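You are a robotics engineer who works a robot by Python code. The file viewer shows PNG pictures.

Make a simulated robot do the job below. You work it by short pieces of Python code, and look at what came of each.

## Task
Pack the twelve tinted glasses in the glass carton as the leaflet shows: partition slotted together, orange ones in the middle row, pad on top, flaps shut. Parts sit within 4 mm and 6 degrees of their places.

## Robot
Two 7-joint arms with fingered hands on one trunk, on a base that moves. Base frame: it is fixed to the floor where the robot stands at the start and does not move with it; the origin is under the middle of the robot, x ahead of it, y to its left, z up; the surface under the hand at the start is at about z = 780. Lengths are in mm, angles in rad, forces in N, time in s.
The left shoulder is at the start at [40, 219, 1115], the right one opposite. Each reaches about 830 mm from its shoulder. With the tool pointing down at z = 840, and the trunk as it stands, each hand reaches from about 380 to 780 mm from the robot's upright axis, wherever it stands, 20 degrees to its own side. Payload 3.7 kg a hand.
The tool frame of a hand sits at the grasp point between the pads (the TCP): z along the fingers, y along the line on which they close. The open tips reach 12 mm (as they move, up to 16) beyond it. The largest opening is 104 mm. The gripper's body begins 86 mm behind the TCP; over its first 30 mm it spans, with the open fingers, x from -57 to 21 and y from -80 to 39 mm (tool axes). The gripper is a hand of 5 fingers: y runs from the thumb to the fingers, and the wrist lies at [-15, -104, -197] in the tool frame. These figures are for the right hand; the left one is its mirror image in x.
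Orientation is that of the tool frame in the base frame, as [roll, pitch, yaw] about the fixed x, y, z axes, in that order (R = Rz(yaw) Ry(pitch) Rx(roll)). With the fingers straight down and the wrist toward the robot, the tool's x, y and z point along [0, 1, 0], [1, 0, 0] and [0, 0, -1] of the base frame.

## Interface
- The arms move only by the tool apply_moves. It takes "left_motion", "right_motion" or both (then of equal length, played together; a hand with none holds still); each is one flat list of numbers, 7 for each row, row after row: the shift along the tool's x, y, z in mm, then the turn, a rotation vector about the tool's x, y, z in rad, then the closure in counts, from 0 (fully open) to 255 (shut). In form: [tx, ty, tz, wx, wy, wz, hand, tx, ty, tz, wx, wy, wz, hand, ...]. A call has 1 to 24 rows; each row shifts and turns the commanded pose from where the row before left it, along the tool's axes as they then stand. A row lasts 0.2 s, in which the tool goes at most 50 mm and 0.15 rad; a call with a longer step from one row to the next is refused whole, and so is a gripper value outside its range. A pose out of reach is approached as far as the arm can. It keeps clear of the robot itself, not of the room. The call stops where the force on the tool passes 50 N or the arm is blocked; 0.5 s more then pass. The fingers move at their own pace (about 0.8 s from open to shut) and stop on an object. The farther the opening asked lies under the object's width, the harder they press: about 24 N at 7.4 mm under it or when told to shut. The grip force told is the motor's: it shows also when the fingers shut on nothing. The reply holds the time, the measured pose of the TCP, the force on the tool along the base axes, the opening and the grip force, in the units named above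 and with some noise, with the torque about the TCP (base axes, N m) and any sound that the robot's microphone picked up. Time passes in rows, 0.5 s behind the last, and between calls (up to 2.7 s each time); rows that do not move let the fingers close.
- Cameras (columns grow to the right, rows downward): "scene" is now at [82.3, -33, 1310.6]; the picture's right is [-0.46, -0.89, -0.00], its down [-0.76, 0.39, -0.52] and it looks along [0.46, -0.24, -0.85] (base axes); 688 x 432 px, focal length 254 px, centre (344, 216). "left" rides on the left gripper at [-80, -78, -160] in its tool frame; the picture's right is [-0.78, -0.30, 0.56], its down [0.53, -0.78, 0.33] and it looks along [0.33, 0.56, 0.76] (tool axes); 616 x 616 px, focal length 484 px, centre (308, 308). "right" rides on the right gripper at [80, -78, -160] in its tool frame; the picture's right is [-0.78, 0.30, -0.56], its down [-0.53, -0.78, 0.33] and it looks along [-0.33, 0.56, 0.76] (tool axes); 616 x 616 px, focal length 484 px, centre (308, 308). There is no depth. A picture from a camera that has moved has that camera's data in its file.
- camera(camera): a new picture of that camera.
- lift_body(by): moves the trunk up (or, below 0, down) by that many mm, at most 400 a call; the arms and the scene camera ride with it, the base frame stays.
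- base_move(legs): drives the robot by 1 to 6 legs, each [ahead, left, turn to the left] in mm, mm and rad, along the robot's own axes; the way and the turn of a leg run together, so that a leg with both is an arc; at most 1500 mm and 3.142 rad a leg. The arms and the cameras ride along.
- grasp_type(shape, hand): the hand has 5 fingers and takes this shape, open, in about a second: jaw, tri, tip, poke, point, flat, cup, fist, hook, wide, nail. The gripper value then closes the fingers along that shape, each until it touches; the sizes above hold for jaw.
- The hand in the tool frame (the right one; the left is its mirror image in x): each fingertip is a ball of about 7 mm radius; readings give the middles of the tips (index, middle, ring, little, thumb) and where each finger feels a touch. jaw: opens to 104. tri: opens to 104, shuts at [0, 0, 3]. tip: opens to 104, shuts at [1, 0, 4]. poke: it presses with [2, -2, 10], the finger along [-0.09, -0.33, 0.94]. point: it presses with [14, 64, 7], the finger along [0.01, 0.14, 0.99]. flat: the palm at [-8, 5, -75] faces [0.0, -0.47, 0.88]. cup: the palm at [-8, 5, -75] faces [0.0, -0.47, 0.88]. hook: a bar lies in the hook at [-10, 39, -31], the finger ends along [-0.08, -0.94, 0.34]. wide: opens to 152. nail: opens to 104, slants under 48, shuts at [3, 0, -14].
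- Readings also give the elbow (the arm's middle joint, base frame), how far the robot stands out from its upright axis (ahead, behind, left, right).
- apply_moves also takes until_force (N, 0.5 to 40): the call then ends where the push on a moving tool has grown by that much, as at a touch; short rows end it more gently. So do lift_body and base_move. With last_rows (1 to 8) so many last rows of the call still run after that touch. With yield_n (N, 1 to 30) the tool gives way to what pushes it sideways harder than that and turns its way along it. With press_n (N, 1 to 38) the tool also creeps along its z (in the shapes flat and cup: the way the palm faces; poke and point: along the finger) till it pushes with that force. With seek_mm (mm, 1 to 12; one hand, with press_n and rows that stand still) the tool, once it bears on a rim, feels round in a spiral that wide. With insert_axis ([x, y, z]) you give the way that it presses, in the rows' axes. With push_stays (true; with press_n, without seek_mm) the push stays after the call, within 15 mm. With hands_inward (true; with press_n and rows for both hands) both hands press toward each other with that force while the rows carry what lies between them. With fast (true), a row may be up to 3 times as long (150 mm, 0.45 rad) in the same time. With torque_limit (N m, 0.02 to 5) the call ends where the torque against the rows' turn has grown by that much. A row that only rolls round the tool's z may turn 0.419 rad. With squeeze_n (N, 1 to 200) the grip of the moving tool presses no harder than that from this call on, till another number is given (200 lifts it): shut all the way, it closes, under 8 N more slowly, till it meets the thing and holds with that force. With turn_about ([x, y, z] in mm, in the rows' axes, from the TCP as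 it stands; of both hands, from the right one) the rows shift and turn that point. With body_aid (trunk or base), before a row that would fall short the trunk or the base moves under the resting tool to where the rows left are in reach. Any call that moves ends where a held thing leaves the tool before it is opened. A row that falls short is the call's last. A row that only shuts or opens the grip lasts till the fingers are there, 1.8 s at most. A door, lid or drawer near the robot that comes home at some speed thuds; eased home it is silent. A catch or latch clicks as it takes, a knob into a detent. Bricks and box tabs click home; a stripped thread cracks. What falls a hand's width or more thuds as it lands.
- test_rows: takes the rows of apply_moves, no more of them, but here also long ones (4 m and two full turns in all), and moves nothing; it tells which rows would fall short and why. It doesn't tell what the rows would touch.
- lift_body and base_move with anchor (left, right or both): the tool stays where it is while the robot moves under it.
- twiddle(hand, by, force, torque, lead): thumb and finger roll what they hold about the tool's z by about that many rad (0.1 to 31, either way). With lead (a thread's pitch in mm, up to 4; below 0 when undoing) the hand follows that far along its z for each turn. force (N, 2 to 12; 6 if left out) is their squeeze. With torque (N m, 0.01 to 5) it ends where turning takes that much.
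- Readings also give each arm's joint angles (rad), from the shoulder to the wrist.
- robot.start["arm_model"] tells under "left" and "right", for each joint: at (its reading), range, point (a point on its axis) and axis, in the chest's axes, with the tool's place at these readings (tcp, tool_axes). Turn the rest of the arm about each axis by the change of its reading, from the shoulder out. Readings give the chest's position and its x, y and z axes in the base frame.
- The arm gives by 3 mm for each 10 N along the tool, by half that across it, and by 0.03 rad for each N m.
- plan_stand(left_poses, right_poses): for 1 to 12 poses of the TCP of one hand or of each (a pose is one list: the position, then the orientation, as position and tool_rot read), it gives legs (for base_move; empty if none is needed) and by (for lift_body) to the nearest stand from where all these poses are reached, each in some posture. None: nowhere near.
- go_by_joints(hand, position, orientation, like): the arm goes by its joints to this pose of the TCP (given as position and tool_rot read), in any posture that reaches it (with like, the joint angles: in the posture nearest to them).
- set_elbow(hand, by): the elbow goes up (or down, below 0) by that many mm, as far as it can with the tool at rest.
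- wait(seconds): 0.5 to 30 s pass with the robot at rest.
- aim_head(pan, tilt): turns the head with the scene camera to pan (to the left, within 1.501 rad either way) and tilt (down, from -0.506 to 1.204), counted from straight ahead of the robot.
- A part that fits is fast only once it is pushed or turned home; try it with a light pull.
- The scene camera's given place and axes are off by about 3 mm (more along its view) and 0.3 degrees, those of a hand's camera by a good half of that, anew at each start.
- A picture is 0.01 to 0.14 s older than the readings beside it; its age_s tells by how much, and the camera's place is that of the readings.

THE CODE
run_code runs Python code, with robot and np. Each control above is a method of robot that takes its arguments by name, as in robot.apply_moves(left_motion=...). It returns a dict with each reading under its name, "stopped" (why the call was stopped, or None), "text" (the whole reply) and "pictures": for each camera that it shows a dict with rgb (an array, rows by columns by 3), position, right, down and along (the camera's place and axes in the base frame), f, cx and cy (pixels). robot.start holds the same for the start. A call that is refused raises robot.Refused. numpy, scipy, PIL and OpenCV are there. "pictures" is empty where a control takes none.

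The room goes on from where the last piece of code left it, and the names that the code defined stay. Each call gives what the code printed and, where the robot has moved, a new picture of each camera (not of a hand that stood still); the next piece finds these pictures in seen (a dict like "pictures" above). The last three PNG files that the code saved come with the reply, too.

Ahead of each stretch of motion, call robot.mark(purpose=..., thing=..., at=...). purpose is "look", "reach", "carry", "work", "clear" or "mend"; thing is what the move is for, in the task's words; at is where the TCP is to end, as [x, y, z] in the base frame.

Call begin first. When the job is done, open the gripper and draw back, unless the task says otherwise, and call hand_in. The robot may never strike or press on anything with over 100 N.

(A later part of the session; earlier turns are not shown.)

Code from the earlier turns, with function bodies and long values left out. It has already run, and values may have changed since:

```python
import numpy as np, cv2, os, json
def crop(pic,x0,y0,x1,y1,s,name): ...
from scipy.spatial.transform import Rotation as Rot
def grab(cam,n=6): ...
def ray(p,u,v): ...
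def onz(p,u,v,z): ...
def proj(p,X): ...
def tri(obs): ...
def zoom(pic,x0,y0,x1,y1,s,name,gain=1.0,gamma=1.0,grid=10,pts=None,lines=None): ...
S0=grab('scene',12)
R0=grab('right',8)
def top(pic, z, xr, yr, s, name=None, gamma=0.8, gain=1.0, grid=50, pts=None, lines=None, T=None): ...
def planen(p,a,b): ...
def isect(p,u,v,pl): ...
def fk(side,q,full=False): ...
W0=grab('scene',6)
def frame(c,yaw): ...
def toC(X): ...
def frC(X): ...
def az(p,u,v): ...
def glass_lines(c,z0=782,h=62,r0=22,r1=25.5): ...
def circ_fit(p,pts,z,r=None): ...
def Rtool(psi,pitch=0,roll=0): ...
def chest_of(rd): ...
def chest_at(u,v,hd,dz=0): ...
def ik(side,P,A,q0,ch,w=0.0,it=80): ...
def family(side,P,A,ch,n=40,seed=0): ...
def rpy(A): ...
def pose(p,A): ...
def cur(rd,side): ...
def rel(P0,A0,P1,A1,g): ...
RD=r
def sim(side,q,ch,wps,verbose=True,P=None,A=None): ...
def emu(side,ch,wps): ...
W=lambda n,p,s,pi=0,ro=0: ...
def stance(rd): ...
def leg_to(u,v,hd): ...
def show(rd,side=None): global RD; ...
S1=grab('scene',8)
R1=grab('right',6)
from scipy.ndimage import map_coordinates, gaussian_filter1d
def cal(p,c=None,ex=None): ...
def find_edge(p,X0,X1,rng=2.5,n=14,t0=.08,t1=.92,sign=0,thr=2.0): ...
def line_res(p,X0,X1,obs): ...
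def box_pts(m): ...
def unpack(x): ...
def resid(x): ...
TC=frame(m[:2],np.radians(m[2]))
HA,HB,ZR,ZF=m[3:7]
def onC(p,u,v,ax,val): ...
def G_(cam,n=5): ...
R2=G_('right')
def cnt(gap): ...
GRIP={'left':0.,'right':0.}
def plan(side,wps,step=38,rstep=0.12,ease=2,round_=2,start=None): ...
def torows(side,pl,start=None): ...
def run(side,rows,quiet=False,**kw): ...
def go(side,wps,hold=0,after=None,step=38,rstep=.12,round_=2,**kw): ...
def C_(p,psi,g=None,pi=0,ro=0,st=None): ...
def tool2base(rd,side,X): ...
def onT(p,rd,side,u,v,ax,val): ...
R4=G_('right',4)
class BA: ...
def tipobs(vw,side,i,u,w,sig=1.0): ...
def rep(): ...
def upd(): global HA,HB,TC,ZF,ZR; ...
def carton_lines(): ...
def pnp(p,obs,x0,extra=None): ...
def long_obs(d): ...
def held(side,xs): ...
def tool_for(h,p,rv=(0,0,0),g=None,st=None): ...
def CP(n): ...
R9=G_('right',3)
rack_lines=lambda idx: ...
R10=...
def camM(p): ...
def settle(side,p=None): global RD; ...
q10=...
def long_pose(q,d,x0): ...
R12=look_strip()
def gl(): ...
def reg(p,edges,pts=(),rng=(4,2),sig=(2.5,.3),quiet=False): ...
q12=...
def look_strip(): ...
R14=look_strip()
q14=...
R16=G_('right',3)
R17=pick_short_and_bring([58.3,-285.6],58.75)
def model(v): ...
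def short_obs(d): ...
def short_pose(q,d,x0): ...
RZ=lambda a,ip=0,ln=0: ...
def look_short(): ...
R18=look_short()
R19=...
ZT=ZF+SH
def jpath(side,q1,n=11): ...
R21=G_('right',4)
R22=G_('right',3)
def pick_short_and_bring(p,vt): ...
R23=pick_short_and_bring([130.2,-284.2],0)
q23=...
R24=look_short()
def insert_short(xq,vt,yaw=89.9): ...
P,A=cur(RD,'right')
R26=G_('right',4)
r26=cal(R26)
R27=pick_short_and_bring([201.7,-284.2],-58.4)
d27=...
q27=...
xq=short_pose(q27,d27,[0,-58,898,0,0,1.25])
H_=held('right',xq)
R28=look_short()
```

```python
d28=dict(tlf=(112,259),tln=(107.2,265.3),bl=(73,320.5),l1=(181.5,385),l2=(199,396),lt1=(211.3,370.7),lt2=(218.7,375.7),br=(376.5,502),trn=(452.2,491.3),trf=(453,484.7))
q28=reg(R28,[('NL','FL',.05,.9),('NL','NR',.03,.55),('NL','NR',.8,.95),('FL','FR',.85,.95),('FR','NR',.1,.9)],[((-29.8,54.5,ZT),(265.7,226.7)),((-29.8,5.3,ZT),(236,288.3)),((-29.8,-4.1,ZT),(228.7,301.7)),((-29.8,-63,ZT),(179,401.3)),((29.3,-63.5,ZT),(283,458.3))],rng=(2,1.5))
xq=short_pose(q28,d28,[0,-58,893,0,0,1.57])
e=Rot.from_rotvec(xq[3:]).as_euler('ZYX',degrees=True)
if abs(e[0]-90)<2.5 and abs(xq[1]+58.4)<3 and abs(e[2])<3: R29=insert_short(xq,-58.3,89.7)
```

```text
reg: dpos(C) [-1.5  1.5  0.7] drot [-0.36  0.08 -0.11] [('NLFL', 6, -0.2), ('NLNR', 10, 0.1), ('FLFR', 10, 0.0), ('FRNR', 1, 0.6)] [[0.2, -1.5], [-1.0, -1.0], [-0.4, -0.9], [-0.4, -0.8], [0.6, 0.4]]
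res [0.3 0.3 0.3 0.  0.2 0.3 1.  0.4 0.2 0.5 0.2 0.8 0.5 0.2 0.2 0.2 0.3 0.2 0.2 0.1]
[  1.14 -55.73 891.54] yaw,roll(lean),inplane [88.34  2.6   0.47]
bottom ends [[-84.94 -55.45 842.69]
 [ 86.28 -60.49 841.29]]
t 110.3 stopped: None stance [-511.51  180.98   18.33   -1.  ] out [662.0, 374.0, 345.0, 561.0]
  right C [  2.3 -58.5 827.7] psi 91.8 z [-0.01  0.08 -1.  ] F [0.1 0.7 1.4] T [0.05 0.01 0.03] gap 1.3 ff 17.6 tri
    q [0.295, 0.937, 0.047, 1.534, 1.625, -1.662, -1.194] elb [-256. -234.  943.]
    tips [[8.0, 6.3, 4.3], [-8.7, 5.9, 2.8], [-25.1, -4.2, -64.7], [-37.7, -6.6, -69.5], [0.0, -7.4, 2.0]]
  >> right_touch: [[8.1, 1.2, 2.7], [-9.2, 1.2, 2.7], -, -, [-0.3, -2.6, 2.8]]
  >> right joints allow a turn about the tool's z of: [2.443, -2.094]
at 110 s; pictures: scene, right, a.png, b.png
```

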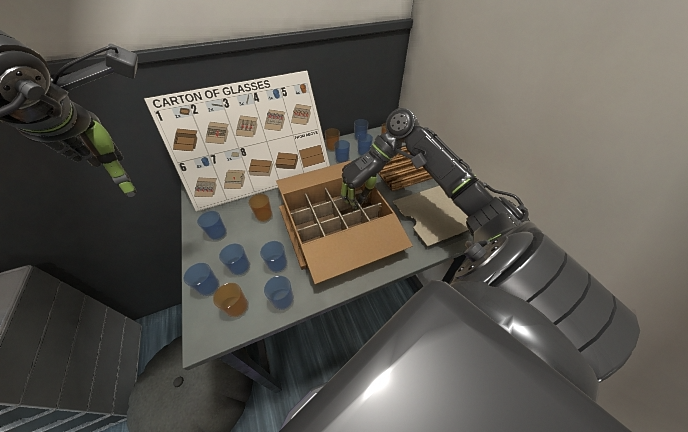

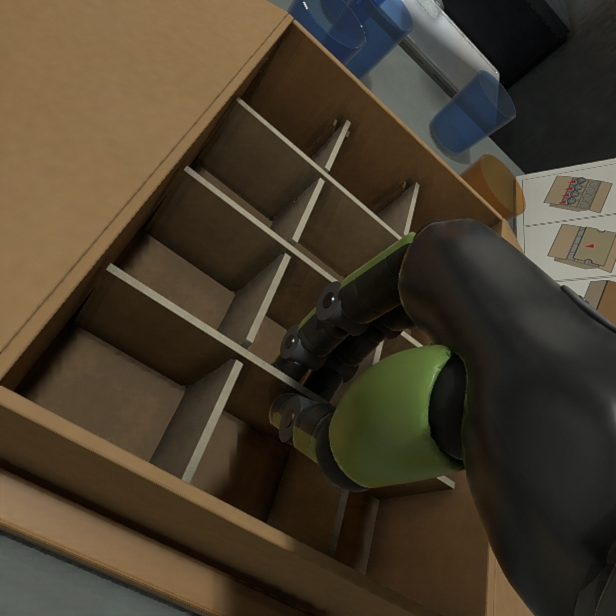

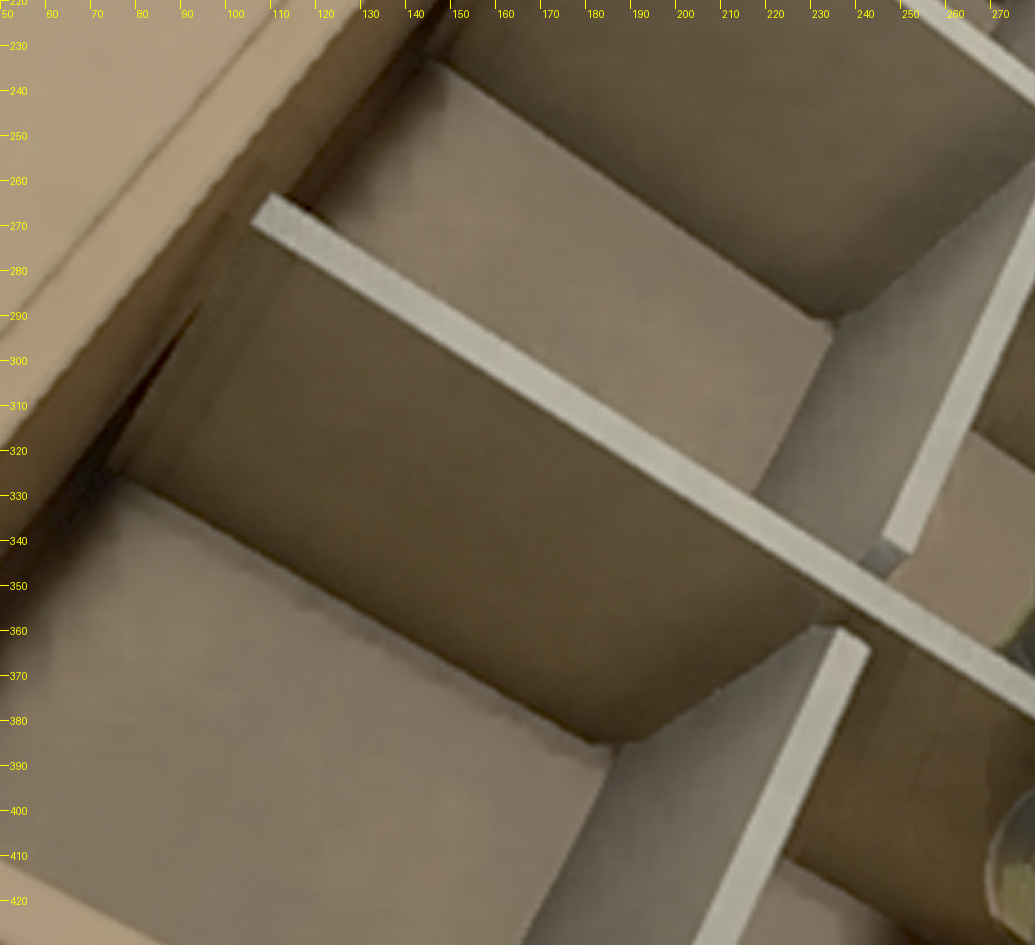

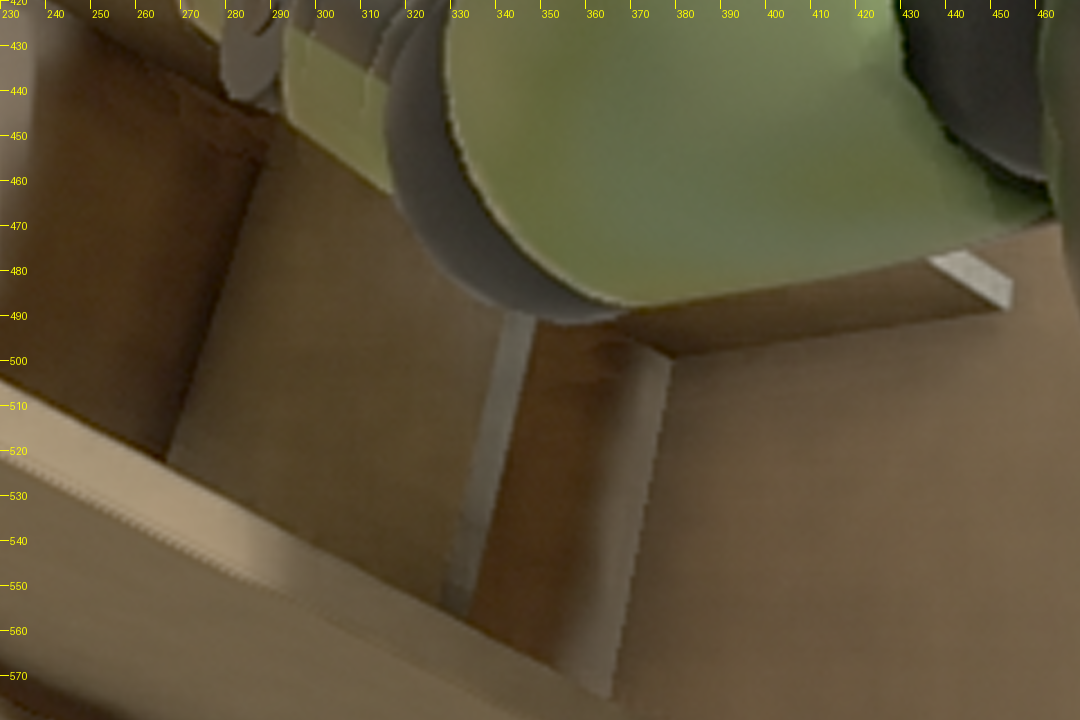

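```python
def rim_edges(p,c,z,r,rng=3,n=48,thr=1.2):
    a=np.asarray(p['rgb'],float);out=[]
    for t in np.linspace(0,2*np.pi,n,endpoint=False):
        f=lambda t,rr=r:proj(p,frC([c[0]+rr*np.cos(t),c[1]+rr*np.sin(t),z]))
        q=f(t);d=f(t+.01)-q;d/=np.linalg.norm(d);nn=np.array([-d[1],d[0]])
        if nn@(f(t,r+1)-q)<0:nn=-nn
        if not(6<q[0]<a.shape[1]-6 and 6<q[1]<a.shape[0]-6):continue
        s=np.arange(-rng-1,rng+1.01,.2);l=np.arange(-1.5,1.6,1)
        pts=q+s[:,None,None]*nn+l[None,:,None]*d-.5
        prof=np.stack([map_coordinates(a[...,k],[pts[...,1],pts[...,0]],order=1).mean(1) for k in range(3)],1)
        m=np.linalg.norm(gaussian_filter1d(prof,3,axis=0,order=1,mode='nearest')*5,axis=1)
        i=5+np.argmax(m[5:-5])
        if m[i]>thr and 5<i<len(s)-6:out.append(q+s[i]*nn)
    return np.array(out).reshape(-1,2)
def rim_score(p,c,z,r):
    if 'gx' not in p:
        a=cv2.GaussianBlur(np.asarray(p['rgb'],np.float32),(0,0),0.9);p['gx']=cv2.Sobel(a,-1,1,0)/8;p['gy']=cv2.Sobel(a,-1,0,1)/8
    t=np.linspace(0,2*np.pi,72,endpoint=False);X=frC(np.stack([c[0]+r*np.cos(t),c[1]+r*np.sin(t),np.full_like(t,z)],1));q=proj(p,X)
    d=np.roll(q,-1,0)-np.roll(q,1,0);d/=np.linalg.norm(d,axis=1)[:,None];q=(q-.5).astype(np.float32)
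    gx=cv2.remap(p['gx'],q[None,:,0],q[None,:,1],cv2.INTER_LINEAR)[0];gy=cv2.remap(p['gy'],q[None,:,0],q[None,:,1],cv2.INTER_LINEAR)[0]
    g=np.linalg.norm(-gx*d[:,1:2]+gy*d[:,0:1],axis=1);return np.minimum(g,5).mean()
def rim_fit(p,c0,z,r,span=6):
    best=max(((rim_score(p,(c0[0]+a,c0[1]+b),z,r),c0[0]+a,c0[1]+b) for a in np.arange(-span,span+.1,.75) for b in np.arange(-span,span+.1,.75)))
    c=best[1:];best=max(((rim_score(p,(c[0]+a,c[1]+b),z,r),c[0]+a,c[1]+b) for a in np.arange(-.75,.8,.25) for b in np.arange(-.75,.8,.25)))
    return np.array(best[1:]),best[0]
def rim_line(c,z,r): t=np.linspace(0,2*np.pi,49);return frC(np.stack([c[0]+r*np.cos(t),c[1]+r*np.sin(t),np.full_like(t,z)],1))
vs=[cal(p) for p in(R0,R2,R9,R22,R26)]
for z in(846,848,850,852):
    for rr in(25.3,25.8,26.3):
        o=[rim_fit(p,(252,-208),z,rr,6) for p in vs];c=np.array([a for a,b in o]);print(z,rr,c.mean(0),c.std(0),np.round([b for a,b in o],2))
```

```text
846 25.3 [ 257.2 -208.4] [0.73 0.34] [3.68 4.09 4.06 4.39 3.81]
846 25.8 [ 257.  -208.7] [0.72 0.43] [3.75 4.49 4.64 4.39 4.12]
846 26.3 [ 257.9  -208.75] [0.46 0.22] [3.79 4.39 4.64 4.55 4.68]
848 25.3 [ 254.95 -208.5 ] [0.89 0.52] [3.72 4.34 4.52 4.43 4.05]
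848 25.8 [ 255.4  -208.45] [0.77 0.53] [3.73 4.4  4.43 4.45 4.63]
848 26.3 [ 256.  -208.4] [0.72 0.25] [3.82 4.5  4.71 4.59 4.68]
850 25.3 [ 253.   -207.95] [1.15 0.37] [3.74 4.46 4.51 4.3  4.51]
850 25.8 [ 253.9 -208. ] [0.92 0.79] [3.72 4.4  4.69 4.58 4.68]
850 26.3 [ 254.15 -208.05] [1.03 0.43] [3.84 4.55 4.55 4.39 4.38]
852 25.3 [ 251.5 -207.8] [1.27 0.78] [3.75 4.41 4.59 4.5  4.67]
852 25.8 [ 252.15 -207.65] [1.33 0.98] [3.77 4.51 4.67 4.56 4.63]
852 26.3 [ 251.85 -207.85] [1.12 0.72] [3.86 4.52 3.51 3.7  3.22]
at 110 s; pictures: none, as the robot has not moved
```

```python
c0=toC(onz(cal(S0),254.7,186,848))[:2];print(c0)
vs=[cal(R1),q10,q12,q14,q23,cal(R27)]
for z in(846,847,848,849,850,851):
    o=[rim_fit(p,c0,z,26.1,6) for p in vs];c=np.array([a for a,b in o]);print(z,c.mean(0),c.std(0),np.round([b for a,b in o],2))
c,_=rim_fit(r26,(255,-208),848,26.2)
zoom(r26,90,135,260,310,7,'a.png',gamma=0.55,lines=[rim_line(c,848,26.2),rim_line(c,784,22)])
c,_=rim_fit(q10,c0,848,26.2)
zoom(q10,15,30,150,190,7,'b.png',gamma=0.55,lines=[rim_line(c,848,26.2),rim_line(c,784,22)])
```

```text
[ 97.32 180.72]
846 [ 97.98 179.81] [0.62 0.67] [4.76 4.84 4.85 4.88 4.91 4.89]
847 [ 97.19 179.26] [0.67 0.83] [4.76 4.85 4.86 4.88 4.91 4.9 ]
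848 [ 96.4 178.6] [0.62 1.19] [4.77 4.85 4.87 4.87 4.91 4.9 ]
849 [ 95.53 178.1 ] [0.64 1.42] [4.77 4.86 4.87 4.88 4.92 4.9 ]
850 [ 94.73 177.6 ] [0.81 1.76] [4.77 4.87 4.87 4.88 4.92 4.91]
851 [ 93.98 176.89] [0.84 2.11] [4.77 4.86 4.87 4.87 4.91 4.9 ]
at 110 s; pictures: a.png, b.png
```

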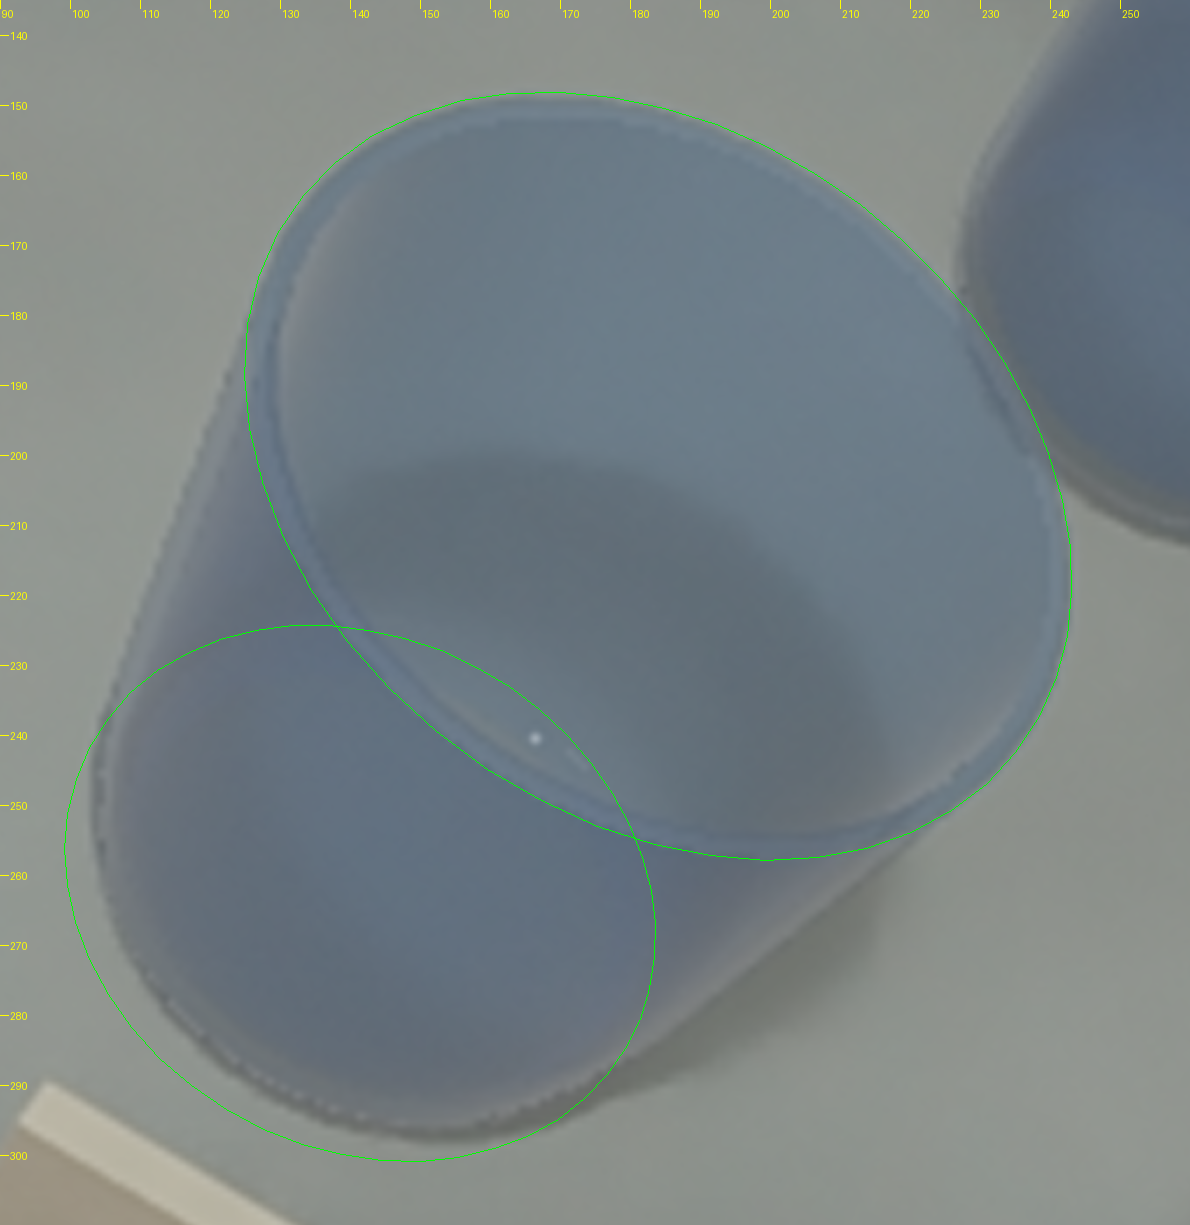

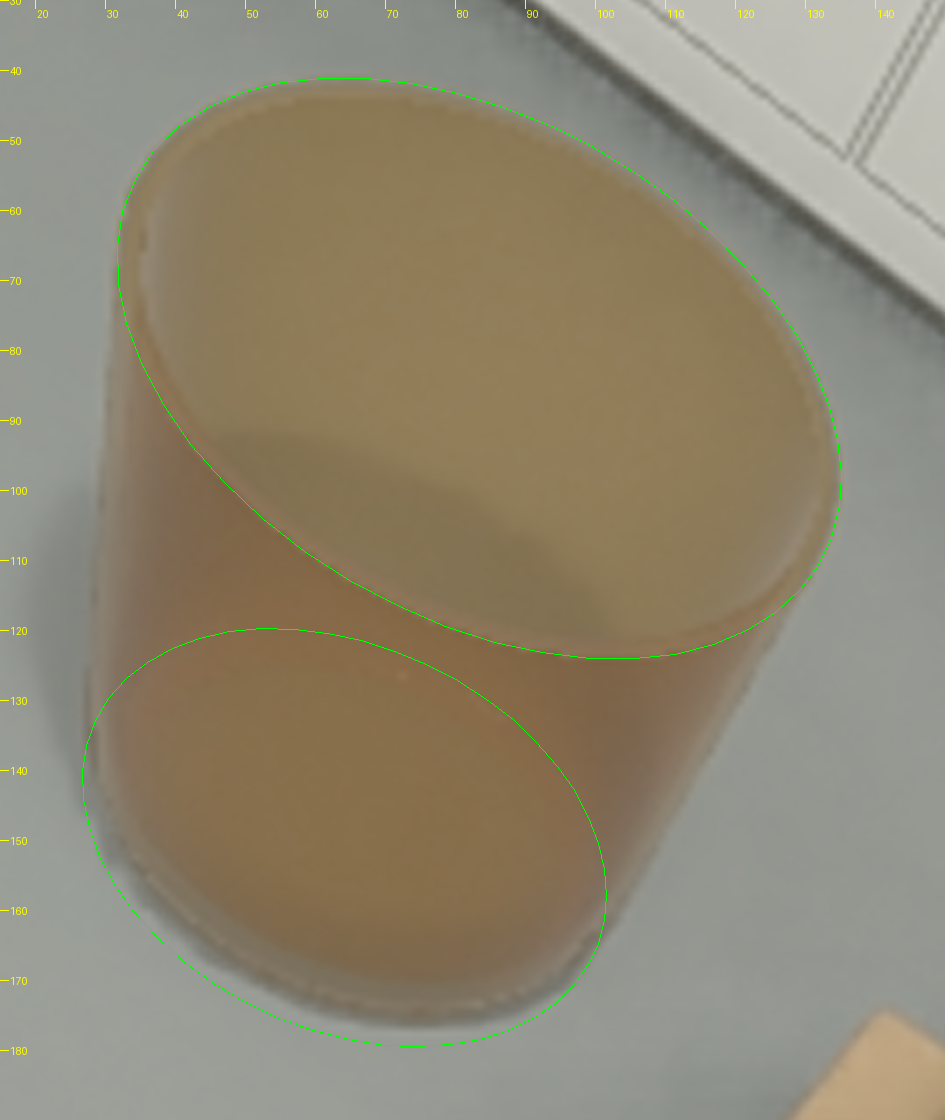

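```python
ZG,RG=846,26.4
s0=cal(S0)
init={'B1':(355.3,117.8),'B2':(384.2,110.3),'B3':(380.8,89.8),'O1':(345,100.6),'O2':(413.7,95.6),'O3':(254.7,186),'B4':(198.3,205),'B5':(265.3,250),'B6':(221,250),'B7':(183,272),'B8':(268,296),'O4':(213.5,300)}
use={'B1':[R0,R2,R9],'B2':[R2,R9,R22,R26],'B3':[R2,R9,R22,R26],'O1':[R0,R12,R10,R2],'O2':[R16,R22,R4],'O3':[R1,R10,R14,R23],'B4':[R17,R21,R23,R24],'B5':[R17,R21,R18,R23],'B6':[R17,R21,R18,R24],'B7':[R18,R21,R19],'B8':[R18,R21,R19],'O4':[R18,R21]}
GL={}
for n,q in init.items():
    c0=toC(onz(s0,*q,ZG))[:2];o=[rim_fit(cal(p),c0,ZG,RG,5) for p in use[n]];c=np.array([a for a,b in o]);GL[n]=np.median(c,0)
    print(n,c0.round(1),GL[n].round(1),c.round(1).tolist(),np.round([b for a,b in o],1))
zoom(cal(R21),0,0,450,240,3,'a.png',gamma=0.6,grid=0,lines=[rim_line(c,ZG,RG) for c in GL.values() if c[1]>0])
# leaflet
print('leaflet',toC(tri([(cal(R1),520.7,125),(cal(S1),308.7,71),(cal(S0),317.5,21.7)])[0]),toC(onz(cal(R0),156,228,784)),toC(onz(s0,188.3,190.2,784)))
print('wall',toC(onz(cal(R26),228,108,784)),toC(onz(cal(R16),467,176,784)))
```

```text
B1 [ 252.2 -120.4] [ 251.5 -121.2] [[252.5, -121.2], [251.5, -120.9], [251.5, -121.7]] [4.6 4.8 4.8]
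B2 [ 256.7 -209.9] [ 257.7 -208.9] [[257.5, -209.1], [257.7, -208.9], [257.7, -208.9], [258.0, -208.4]] [4.5 4.7 4.6 4.7]
B3 [ 351.  -238.4] [ 353.1 -240.2] [[354.2, -240.2], [353.2, -240.4], [353.0, -240.2], [351.5, -239.2]] [4.8 4.7 4.6 4.6]
O1 [ 335.4 -117.6] [ 335.6 -117.6] [[335.4, -117.1], [335.6, -117.6], [335.6, -119.3], [336.6, -117.6]] [4.6 4.6 4.7 2.4]
O2 [ 292.2 -320.7] [ 291.  -321.2] [[292.7, -322.7], [291.0, -319.7], [290.2, -321.2]] [4.6 3.8 4.6]
O3 [ 99.1 181.1] [ 98.6 180.2] [[98.8, 180.3], [98.3, 181.1], [98.1, 180.1], [99.6, 179.3]] [4.8 4.9 4.9 4.9]
B4 [ 85.4 307. ] [ 87.6 306. ] [[88.4, 307.8], [86.9, 305.3], [88.4, 305.3], [86.4, 306.8]] [4.9 4.9 4.9 4.8]
B5 [-69.1 183.3] [-68.4 181.6] [[-68.1, 183.3], [-68.6, 181.6], [-69.4, 181.6], [-67.9, 181.3]] [4.4 4.5 4.5 4.5]
B6 [-41.3 267.1] [-39.7 264.3] [[-38.3, 266.9], [-39.3, 264.1], [-40.1, 264.1], [-40.6, 264.4]] [4.5 4.3 4.4 4.4]
B7 [-65.  339.1] [-63.5 336.6] [[-64.3, 335.6], [-63.0, 336.6], [-63.5, 339.6]] [4.6 3.5 4.6]
B8 [-160.4  193. ] [-159.4  191.3] [[-159.9, 190.5], [-159.2, 191.3], [-159.4, 194.5]] [4.9 3.  2.4]
O4 [-136.8  287. ] [-136.   284.1] [[-136.3, 283.7], [-135.8, 284.5]] [3.8 1.6]
leaflet [ 328.51  -53.91 1055.84] [211.59 -60.48 784.  ] [194.94 358.66 784.  ]
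wall [ 392.88 -198.42  784.  ] [ 384.34 -415.73  784.  ]
at 110 s; pictures: a.png
```

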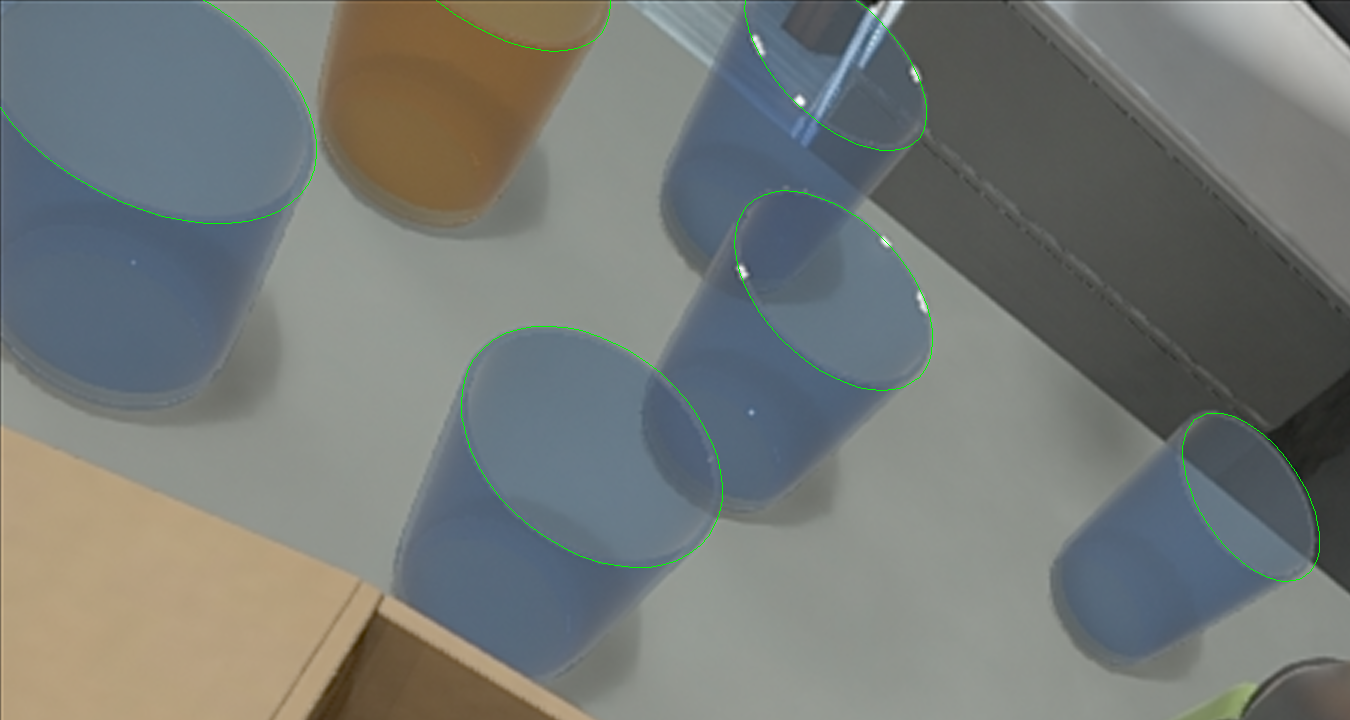

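```python
ch=chest_of(RD);ql=np.array(RD['left_joint angles'])
left1=[W('hover',[87.6,306,900],-30),W('B4',[87.6,306,845],-30),W('up',[87.6,306,935],-30),W('F4',[58.7,88,935],-45),W('dn',[58.7,88,849],-45),W('up',[30,150,950],-40)]
sim('left',ql,ch,left1);print(emu('left',ch,left1))
for like in([0.5,1.0,0,1.3,1.0,-1.25,0],[0.9,0.8,-0.5,1.3,1.0,-1.3,0.3]):
    q,e,pts=ik('left',frC([87.6,306,900]),Rtool(-30),like,ch);print(q,e);jpath('left',q,9);sim('left',q,ch,left1)
```

```text
hover      [ 1.69  0.13 -1.86  1.08 -1.45  0.75 -2.97] elb [-252.  528. 1107.] vmin 527 err 19.4 marg 0.03
B4         [ 1.62  0.1  -1.94  1.05 -1.46  0.64 -2.97] elb [-251.  523. 1089.] vmin 523 err 16.7 marg 0.03
up         [ 1.74  0.14 -1.83  1.08 -1.42  0.8  -2.97] elb [-254.  532. 1115.] vmin 525 err 29.3 marg 0.03
F4         [ 1.74 -0.3  -1.81  0.83 -1.37  0.8  -2.97] elb [-227.  394. 1113.] vmin 394 err 55.5 marg 0.03
dn         [ 1.62 -0.34 -1.98  0.8  -1.37  0.64 -2.97] elb [-229.  388. 1078.] vmin 388 err 54.1 marg 0.03
up         [ 1.72 -0.11 -1.68  1.15 -1.56  0.9  -2.86] elb [-233.  450. 1158.] vmin 396 err 40.8 marg 0.03
left hand would fall short: row 2, 3, 4, 5, 6 (row 2: joint 7 at its end (1 is at the shoulder); short by 45.0 mm and 0.0 rad; another posture of the arm reaches the last pose; with body_aid the robot looks for a place from which the rows are in reach)
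left 
[ 1.18 -0.03 -0.8   1.04  0.84 -1.3  -0.09] 0.0008938398798118884
   tcp [  38.  377. 1049.] elb [-273.  555. 1176.] wr [ -66.  358. 1246.] z [ 0.  0. -1.]
   tcp [  36.  243. 1066.] elb [-264.  547. 1155.] wr [ -56.  356. 1235.] z [-0.06 -0.63 -0.78]
   tcp [  35.  160. 1150.] elb [-257.  538. 1134.] wr [ -46.  355. 1223.] z [-0.08 -0.98 -0.16]
   tcp [  64.  159. 1250.] elb [-252.  528. 1112.] wr [ -36.  355. 1209.] z [ 0.09 -0.85  0.51]
   tcp [ 124.  229. 1297.] elb [-249.  518. 1090.] wr [ -27.  357. 1193.] z [ 0.45 -0.34  0.83]
   tcp [ 187.  318. 1253.] elb [-248.  508. 1068.] wr [ -17.  360. 1173.] z [0.79 0.23 0.57]
   tcp [ 214.  371. 1132.] elb [-248.  497. 1046.] wr [  -9.  363. 1151.] z [ 0.86  0.5  -0.09]
   tcp [179. 362. 993.] elb [-250.  485. 1025.] wr [  -1.  367. 1126.] z [ 0.56  0.37 -0.74]
   tcp [ 88. 306. 900.] elb [-254.  473. 1004.] wr [   5.  371. 1097.] z [ 0.  0. -1.]
hover      [ 1.18 -0.03 -0.8   1.04  0.84 -1.3  -0.09] elb [-254.  473. 1004.] vmin 473 err 0.0 marg 0.37
B4         [ 1.09 -0.03 -0.83  1.    0.81 -1.2  -0.13] elb [-264.  470.  979.] vmin 470 err 0.0 marg 0.37
up         [ 1.24 -0.04 -0.78  1.03  0.86 -1.36 -0.08] elb [-248.  473. 1022.] vmin 472 err 0.0 marg 0.36
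F4         [ 1.61 -0.37 -1.57  0.73  1.61 -0.94 -0.  ] elb [-229.  366. 1125.] vmin 366 err 2.5 marg 0.03
dn         [ 1.42 -0.37 -1.57  0.72  1.44 -0.85 -0.02] elb [-232.  365. 1069.] vmin 365 err 4.5 marg 0.03
up         [ 1.62 -0.1  -1.53  1.15  1.44 -1.    0.28] elb [-231.  452. 1130.] vmin 374 err 0.0 marg 0.06
[ 1.22  0.01 -0.91  1.04  0.93 -1.25 -0.05] 0.004600619198178551
   tcp [  38.  377. 1049.] elb [-273.  555. 1176.] wr [ -66.  358. 1246.] z [ 0.  0. -1.]
   tcp [  34.  247. 1062.] elb [-265.  548. 1156.] wr [ -56.  357. 1234.] z [-0.07 -0.62 -0.78]
   tcp [  34.  164. 1142.] elb [-259.  540. 1136.] wr [ -46.  357. 1221.] z [-0.08 -0.98 -0.18]
   tcp [  64.  161. 1238.] elb [-254.  532. 1116.] wr [ -35.  358. 1206.] z [ 0.11 -0.87  0.49]
   tcp [ 126.  225. 1284.] elb [-251.  524. 1096.] wr [ -26.  360. 1189.] z [ 0.47 -0.37  0.8 ]
   tcp [ 189.  311. 1242.] elb [-249.  515. 1075.] wr [ -17.  362. 1170.] z [0.81 0.19 0.55]
   tcp [ 214.  364. 1126.] elb [-249.  505. 1055.] wr [  -8.  365. 1148.] z [ 0.88  0.47 -0.11]
   tcp [178. 358. 991.] elb [-250.  495. 1035.] wr [  -1.  368. 1124.] z [ 0.57  0.35 -0.75]
   tcp [ 88. 306. 900.] elb [-253.  485. 1015.] wr [   5.  371. 1097.] z [ 0.  0. -1.]
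hover      [ 1.22  0.01 -0.91  1.04  0.93 -1.25 -0.05] elb [-253.  485. 1015.] vmin 485 err 0.0 marg 0.41
B4         [ 1.13  0.01 -0.93  1.    0.9  -1.15 -0.08] elb [-262.  482.  989.] vmin 482 err 0.0 marg 0.41
up         [ 1.28 -0.   -0.89  1.03  0.95 -1.31 -0.04] elb [-248.  485. 1034.] vmin 483 err 0.0 marg 0.40
F4         [ 1.61 -0.37 -1.57  0.73  1.61 -0.94 -0.  ] elb [-229.  366. 1125.] vmin 366 err 2.5 marg 0.03
dn         [ 1.42 -0.37 -1.57  0.72  1.44 -0.85 -0.02] elb [-232.  365. 1069.] vmin 365 err 4.5 marg 0.03
up         [ 1.62 -0.1  -1.53  1.15  1.44 -1.    0.28] elb [-231.  452. 1130.] vmin 374 err 0.0 marg 0.06
at 110 s; pictures: scene
```

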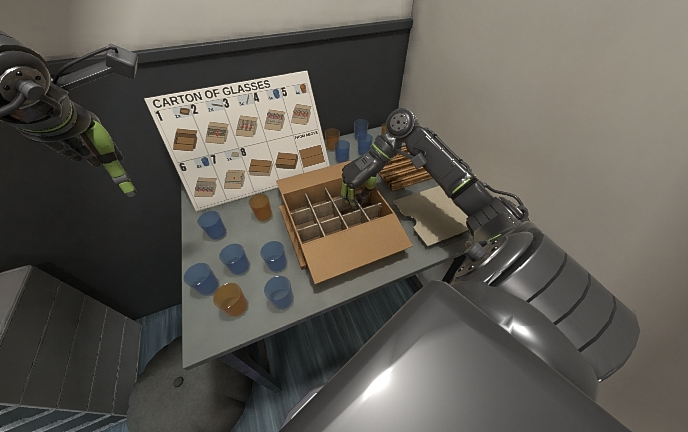

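```python
def az2(p,u,v):
    o,d=ray(cal(p),u,v);o=toC(o);d=d@TC[:3,:3];return o[:2],d[:2]/np.linalg.norm(d[:2])
A_=[];b_=[]
for q in[(R26,521,250.5),(R26,614,206.5),(R16,470,176),(R16,612,90),(R22,478,219),(R22,614,142),(R9,520,249),(S0,425.5,77),(W0,165,85),(R0,550,273),(R2,489,224)]:
    o,d=az2(*q);n=np.array([-d[1],d[0]]);A_.append(n);b_.append(n@o)
cx=np.linalg.lstsq(np.array(A_),np.array(b_),rcond=None)[0];print('room corner',cx,np.array(A_)@cx-b_)
ch=chest_of(RD)
sim('right',np.array(RD['right_joint angles']),ch,[W('up',[2,-58,900],92),W('B5',[-72,178,900],130),W('dn',[-72,178,845],130),W('up',[-72,178,930],130),W('F4',[55,84,930],135),W('dn',[55,84,849],135),W('up',[55,84,920],130)])
robot.mark(purpose='clear',thing='third short partition strip',at=[*map(float,frC([0,-50,905]))])
run('right',[[0,0,0,0,0,0,cnt(16)]],quiet=True)
P,A=cur(RD,'right')
r=go('right',[(P+[0,0,20],A,cnt(16),14),C_([0,-56,890],92,cnt(16),st=28),C_([-30,40,905],108,cnt(70))],quiet=True)
r=robot.grasp_type(shape='tip',hand='right');show(r,'right');GRIP['right']=0
R30=G_('right',4)
```

```text
room corner [ 418.68 -437.33] [ 0.2   0.1  -1.58  2.92  0.78  0.98  1.   -0.58 -2.07 -1.24 -0.51]
up         [ 0.47  1.01 -0.    1.61  1.65 -1.77 -1.03] elb [-233. -238.  970.] vmin -238 err 0.0 marg 0.23
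B5         [ 0.84  0.51 -0.5   1.71  1.57 -1.91 -1.  ] elb [-150.  -84.  939.] vmin -231 err 0.0 marg 0.09
dn         [ 0.74  0.52 -0.53  1.69  1.49 -1.84 -1.11] elb [-169.  -92.  918.] vmin -92 err 0.0 marg 0.12
up         [ 0.91  0.5  -0.48  1.71  1.62 -1.96 -0.94] elb [-140.  -77.  952.] vmin -90 err 0.0 marg 0.05
F4         [ 1.25  0.66 -0.82  1.06  1.74 -1.98 -1.57] elb [-111. -108. 1043.] vmin -109 err 0.0 marg 0.03
dn         [ 1.12  0.65 -0.85  1.03  1.69 -1.86 -1.69] elb [-121. -109. 1010.] vmin -110 err 0.0 marg 0.05
up         [ 1.21  0.69 -0.8   1.1   1.74 -1.91 -1.49] elb [-116. -117. 1035.] vmin -117 err 0.0 marg 0.09
t 114.6 stopped: None stance [-509.91  180.43   18.33    0.2 ] out [662.0, 373.0, 345.0, 546.0]
  right C [-28.2  37.6 904.1] psi 108.1 z [ 0.01  0.01 -1.  ] F [ 0.1  0.6 -0.4] T [ 0.01 -0.01 -0.02] gap 90.0 ff 0.0 tip
    q [0.663, 0.925, -0.3, 1.747, 1.705, -1.756, -0.991] elb [-200. -208.  972.]
    tips [[0.7, 58.3, 1.5], [-9.2, -3.8, -46.1], [-24.9, -8.2, -56.5], [-37.8, -7.8, -62.5], [0.2, -58.9, 1.3]]
at 115 s; pictures: scene, right
```

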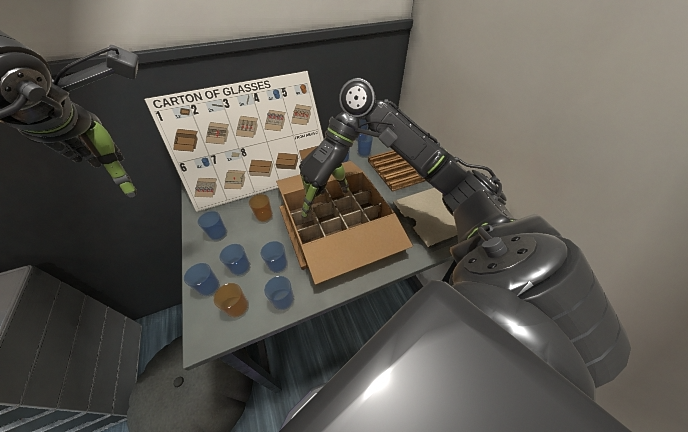

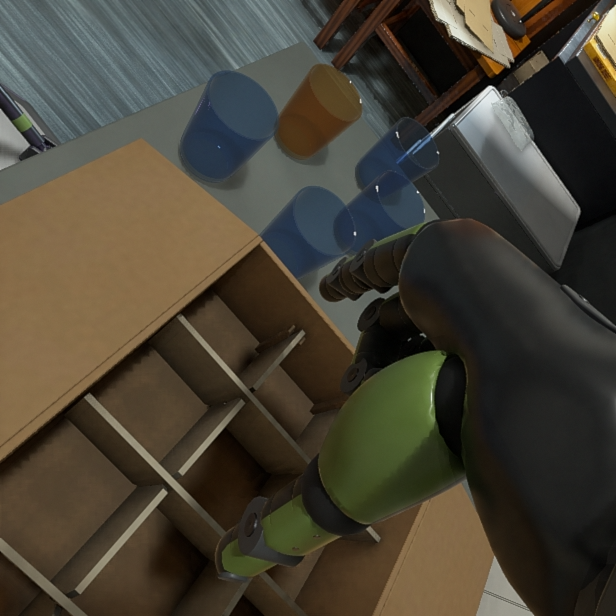

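```python
q0=np.array(RD['right_joint angles']);s=stance(RD)
p1=[W('B5',[-72,178,900],130),W('dn',[-72,178,845],130),W('up',[-72,178,930],130),W('F4',[55,84,930],135),W('dn',[55,84,849],135),W('up',[55,84,920],130),W('mid',[100,-60,930],60)]
p2=[W('B1',[248,-118,900],45),W('dn',[248,-118,845],45),W('up',[248,-118,930],45),W('F1',[55,-84,930],45),W('dn',[55,-84,849],45),W('up',[55,-84,900],45),W('B2',[258,-209,845],30),W('up',[258,-209,930],30),W('F2',[58,-29,849],58),W('B3',[353,-240,900],0),W('B3',[353,-240,845],0),W('up',[300,-220,930],10),W('F3',[58,29,849],56),W('O1',[336,-118,845],20),W('M1',[0,-88,930],33),W('M1',[0,-88,849],33),W('O2',[291,-321,845],0),W('M2',[0,-29,930],45),W('M2',[0,-29,849],45)]
for dz in(0,70):
    print('dz',dz);q=sim('right',q0,chest_at(s[0],s[1],s[2],dz),p1);print('  stand b');sim('right',q,chest_at(-428,138,26,dz),p2)
```

```text
dz 0
B5         [ 0.87  0.57 -0.58  1.72  1.63 -1.84 -1.  ] elb [-145.  -98.  952.] vmin -197 err 0.0 marg 0.16
dn         [ 0.77  0.57 -0.61  1.69  1.55 -1.77 -1.11] elb [-162. -105.  931.] vmin -105 err 0.0 marg 0.19
up         [ 0.93  0.56 -0.56  1.72  1.67 -1.89 -0.94] elb [-135.  -92.  965.] vmin -103 err 0.0 marg 0.12
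F4         [ 1.24  0.66 -0.81  1.07  1.74 -1.98 -1.56] elb [-110. -109. 1042.] vmin -110 err 0.0 marg 0.03
dn         [ 1.1   0.65 -0.84  1.04  1.68 -1.86 -1.68] elb [-121. -110. 1009.] vmin -111 err 0.0 marg 0.05
up         [ 1.19  0.69 -0.79  1.11  1.74 -1.91 -1.49] elb [-115. -118. 1034.] vmin -118 err 0.0 marg 0.09
mid        [ 0.91  1.18 -0.6   1.43  1.65 -1.34 -0.63] elb [-205. -252. 1047.] vmin -252 err 0.0 marg 0.12
  stand b
B1         [ 0.77  1.31 -0.58  1.3   1.63 -1.14 -0.49] elb [ -96. -280. 1060.] vmin -280 err 0.0 marg 0.70
dn         [ 0.66  1.28 -0.6   1.28  1.65 -1.01 -0.55] elb [ -99. -278. 1045.] vmin -280 err 0.0 marg 0.92
up         [ 0.84  1.31 -0.57  1.3   1.61 -1.22 -0.47] elb [ -92. -278. 1066.] vmin -280 err 0.0 marg 0.79
F1         [ 0.62  2.05 -0.88  2.19  1.89 -0.56 -0.16] elb [-231. -329. 1230.] vmin -331 err 0.0 marg 0.33
dn         [ 0.47  1.93 -0.99  2.16  1.6  -0.35 -0.01] elb [-196. -327. 1206.] vmin -329 err 0.0 marg 0.33
up         [ 0.56  2.02 -0.92  2.18  1.81 -0.47 -0.13] elb [-219. -328. 1225.] vmin -328 err 0.0 marg 0.33
B2         [ 0.67  1.41 -0.74  1.16  1.77 -0.88 -0.49] elb [-116. -298. 1074.] vmin -331 err 0.0 marg 0.39
up         [ 0.85  1.44 -0.67  1.19  1.67 -1.11 -0.41] elb [-115. -299. 1091.] vmin -300 err 0.0 marg 0.90
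F2         [ 0.56  1.74 -0.91  2.13  1.63 -0.56 -0.18] elb [-168. -328. 1153.] vmin -329 err 0.0 marg 0.38
B3         [ 1.15  1.08 -0.7   0.69  1.11 -1.08 -0.07] elb [ -41. -220. 1063.] vmin -328 err 0.0 marg 0.43
B3         [ 1.04  1.05 -0.69  0.64  1.15 -0.96 -0.09] elb [ -42. -215. 1043.] vmin -220 err 0.0 marg 0.61
up         [ 0.94  1.3  -0.64  1.1   1.3  -1.13 -0.03] elb [ -88. -275. 1072.] vmin -275 err 0.0 marg 0.72
F3         [ 0.56  1.53 -0.8   2.18  1.3  -0.76  0.18] elb [-136. -314. 1100.] vmin -321 err 0.0 marg 0.33
O1         [ 0.97  1.04 -0.73  0.95  1.25 -1.   -0.15] elb [ -46. -216. 1030.] vmin -313 err 0.0 marg 0.39
M1         [ 0.71  2.23 -1.01  2.44  1.52 -0.46  0.37] elb [-283. -323. 1259.] vmin -331 err 0.0 marg 0.07
M1         [ 0.78  2.03 -1.33  2.41  0.93 -0.43  0.74] elb [-244. -340. 1206.] vmin -340 err 0.0 marg 0.07
O2         [ 0.83  1.36 -0.83  0.85  1.54 -0.84 -0.14] elb [-101. -286. 1070.] vmin -339 err 0.0 marg 0.16
M2         [ 0.68  2.03 -0.85  2.45  1.51 -0.6   0.33] elb [-234. -332. 1223.] vmin -334 err 0.0 marg 0.07
M2         [ 0.62  1.88 -1.09  2.42  1.01 -0.5   0.6 ] elb [-198. -334. 1185.] vmin -334 err 0.0 marg 0.06
dz 70
B5         [ 0.74  0.57 -0.61  1.68  1.52 -1.75 -1.14] elb [-167. -106.  994.] vmin -199 err 0.0 marg 0.25
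dn         [ 0.66  0.56 -0.64  1.61  1.45 -1.67 -1.25] elb [-182. -108.  977.] vmin -108 err 0.0 marg 0.29
up         [ 0.79  0.57 -0.59  1.7   1.56 -1.79 -1.08] elb [-158. -102. 1005.] vmin -107 err 0.0 marg 0.21
F4         [ 1.05  0.59 -0.62  1.05  1.53 -1.97 -1.66] elb [-123.  -95. 1063.] vmin -108 err 0.0 marg 0.04
dn         [ 0.95  0.55 -0.66  0.94  1.46 -1.84 -1.81] elb [-133.  -88. 1037.] vmin -95 err 0.0 marg 0.06
up         [ 1.    0.6  -0.6   1.09  1.53 -1.91 -1.59] elb [-129. -103. 1055.] vmin -103 err 0.0 marg 0.09
mid        [ 0.59  1.01 -0.25  1.41  1.45 -1.37 -0.71] elb [-214. -230. 1052.] vmin -230 err 0.0 marg 0.12
  stand b
B1         [ 0.45  1.09 -0.15  1.26  1.39 -1.18 -0.58] elb [-101. -256. 1059.] vmin -256 err 0.0 marg 0.67
dn         [ 0.39  1.02 -0.16  1.19  1.38 -1.09 -0.66] elb [-105. -246. 1037.] vmin -254 err 0.0 marg 0.86
up         [ 0.49  1.12 -0.15  1.29  1.4  -1.24 -0.54] elb [ -97. -259. 1070.] vmin -259 err 0.0 marg 0.77
F1         [-0.56  0.99  0.73  2.17  1.3  -1.27 -0.15] elb [-245. -318. 1038.] vmin -319 err 0.0 marg 0.35
dn         [-0.57  0.9   0.53  2.07  1.17 -1.08 -0.26] elb [-265. -308. 1015.] vmin -316 err 0.0 marg 0.36
up         [-0.57  0.95  0.66  2.14  1.25 -1.2  -0.19] elb [-254. -315. 1030.] vmin -315 err 0.0 marg 0.37
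B2         [ 0.3   1.08 -0.03  1.06  1.36 -1.03 -0.59] elb [-118. -264. 1047.] vmin -315 err 0.0 marg 0.44
up         [ 0.36  1.19 -0.01  1.17  1.38 -1.17 -0.47] elb [-115. -280. 1083.] vmin -280 err 0.0 marg 0.83
F2         [-0.39  1.03  0.28  2.04  1.26 -1.04 -0.33] elb [-215. -307. 1032.] vmin -309 err 0.0 marg 0.47
B3         [ 0.93  0.94 -0.25  0.62  0.84 -1.03 -0.19] elb [ -38. -195. 1085.] vmin -306 err 0.0 marg 0.51
B3         [ 0.93  0.87 -0.24  0.44  0.86 -0.88 -0.29] elb [ -33. -178. 1076.] vmin -191 err 0.0 marg 0.41
up         [ 0.57  1.1  -0.1   1.08  1.05 -1.16 -0.13] elb [ -89. -252. 1072.] vmin -252 err 0.0 marg 0.59
F3         [-0.14  1.03 -0.02  2.09  1.07 -1.05 -0.08] elb [-181. -286. 1020.] vmin -296 err 0.0 marg 0.42
O1         [ 0.75  0.82 -0.24  0.84  0.95 -1.02 -0.33] elb [ -50. -175. 1038.] vmin -284 err 0.0 marg 0.47
M1         [-0.71  0.81  0.87  2.42  1.13 -1.33  0.09] elb [-304. -311. 1018.] vmin -315 err 0.0 marg 0.09
M1         [-0.73  0.7   0.64  2.31  0.94 -1.13 -0.03] elb [-334. -295.  998.] vmin -309 err 0.0 marg 0.11
O2         [ 0.51  1.04  0.02  0.72  1.04 -0.95 -0.32] elb [ -92. -246. 1055.] vmin -302 err 0.0 marg 0.26
M2         [-0.57  0.95  0.65  2.43  1.15 -1.29  0.09] elb [-253. -315. 1030.] vmin -315 err 0.0 marg 0.09
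M2         [-0.61  0.85  0.43  2.32  0.95 -1.1  -0.02] elb [-283. -304. 1007.] vmin -313 err 0.0 marg 0.10
at 115 s; pictures: none, as the robot has not moved
```

```python
def xhat(psi): return np.array([-np.sin(np.radians(psi)),np.cos(np.radians(psi))])
def yhat(psi): return np.array([np.cos(np.radians(psi)),np.sin(np.radians(psi))])
p=GL['B5']+5*xhat(135)
robot.mark(purpose='reach',thing='blue glass',at=[*map(float,frC([*p,845]))])
show(robot.lift_body(by=70),'right')
r=go('right',[C_([p[0],p[1]-12,905],133,cnt(70)),C_([*p,872],135,st=18)],hold=2)
R31=G_('right',4);r31=cal(R31)
c,sc=rim_fit(r31,GL['B5'],ZG,RG,4);print(c,sc)
zoom(r31,130,200,480,600,3,'a.png',gamma=0.55,grid=20,pts=tool2base(RD,'right',RD['right_fingertips']),lines=[rim_line(c,ZG,RG)])
```

```text
t 116.4 stopped: None stance [-509.6   181.08   18.33   69.9 ] out [662.0, 328.0, 345.0, 547.0]
  right C [-28.8  39.6 973.2] psi 108.1 z [ 0.01  0.01 -1.  ] F [0.2 0.5 0.6] T [ 0.03 -0.02 -0.01] gap 96.9 ff 0.0 tip
    q [0.665, 0.93, -0.309, 1.751, 1.71, -1.749, -0.988] elb [-200. -209. 1042.]
    tips [[0.7, 58.3, 1.5], [-8.7, -4.2, -47.2], [-24.9, -8.2, -56.5], [-37.8, -7.8, -62.5], [-0.1, -60.2, 1.8]]
t 118.7 stopped: None stance [-510.38  181.47   18.33   71.2 ] out [662.0, 328.0, 346.0, 461.0]
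  right C [-71.7 177.9 873.8] psi 134.9 z [-0. -0. -1.] F [ 0.6  0.7 -0.1] T [0.05 0.02 0.04] gap 71.0 ff 0.2 tip
    q [0.752, 0.576, -0.689, 1.616, 1.534, -1.723, -1.258] elb [-165. -105.  996.]
    tips [[0.3, 43.4, 4.5], [-8.7, -4.2, -47.2], [-24.9, -8.2, -56.5], [-36.6, -7.1, -61.8], [1.3, -44.2, 2.8]]
  >> left_mean force: [0.09, 0.21, 0.16]
  >> right_mean force: [0.05, 0.38, 0.12]
  >> right joints allow a turn about the tool's z of: [2.443, -2.094]
[-68.12 181.57] 4.493348085575156
at 119 s; pictures: scene, right, left, a.png
```

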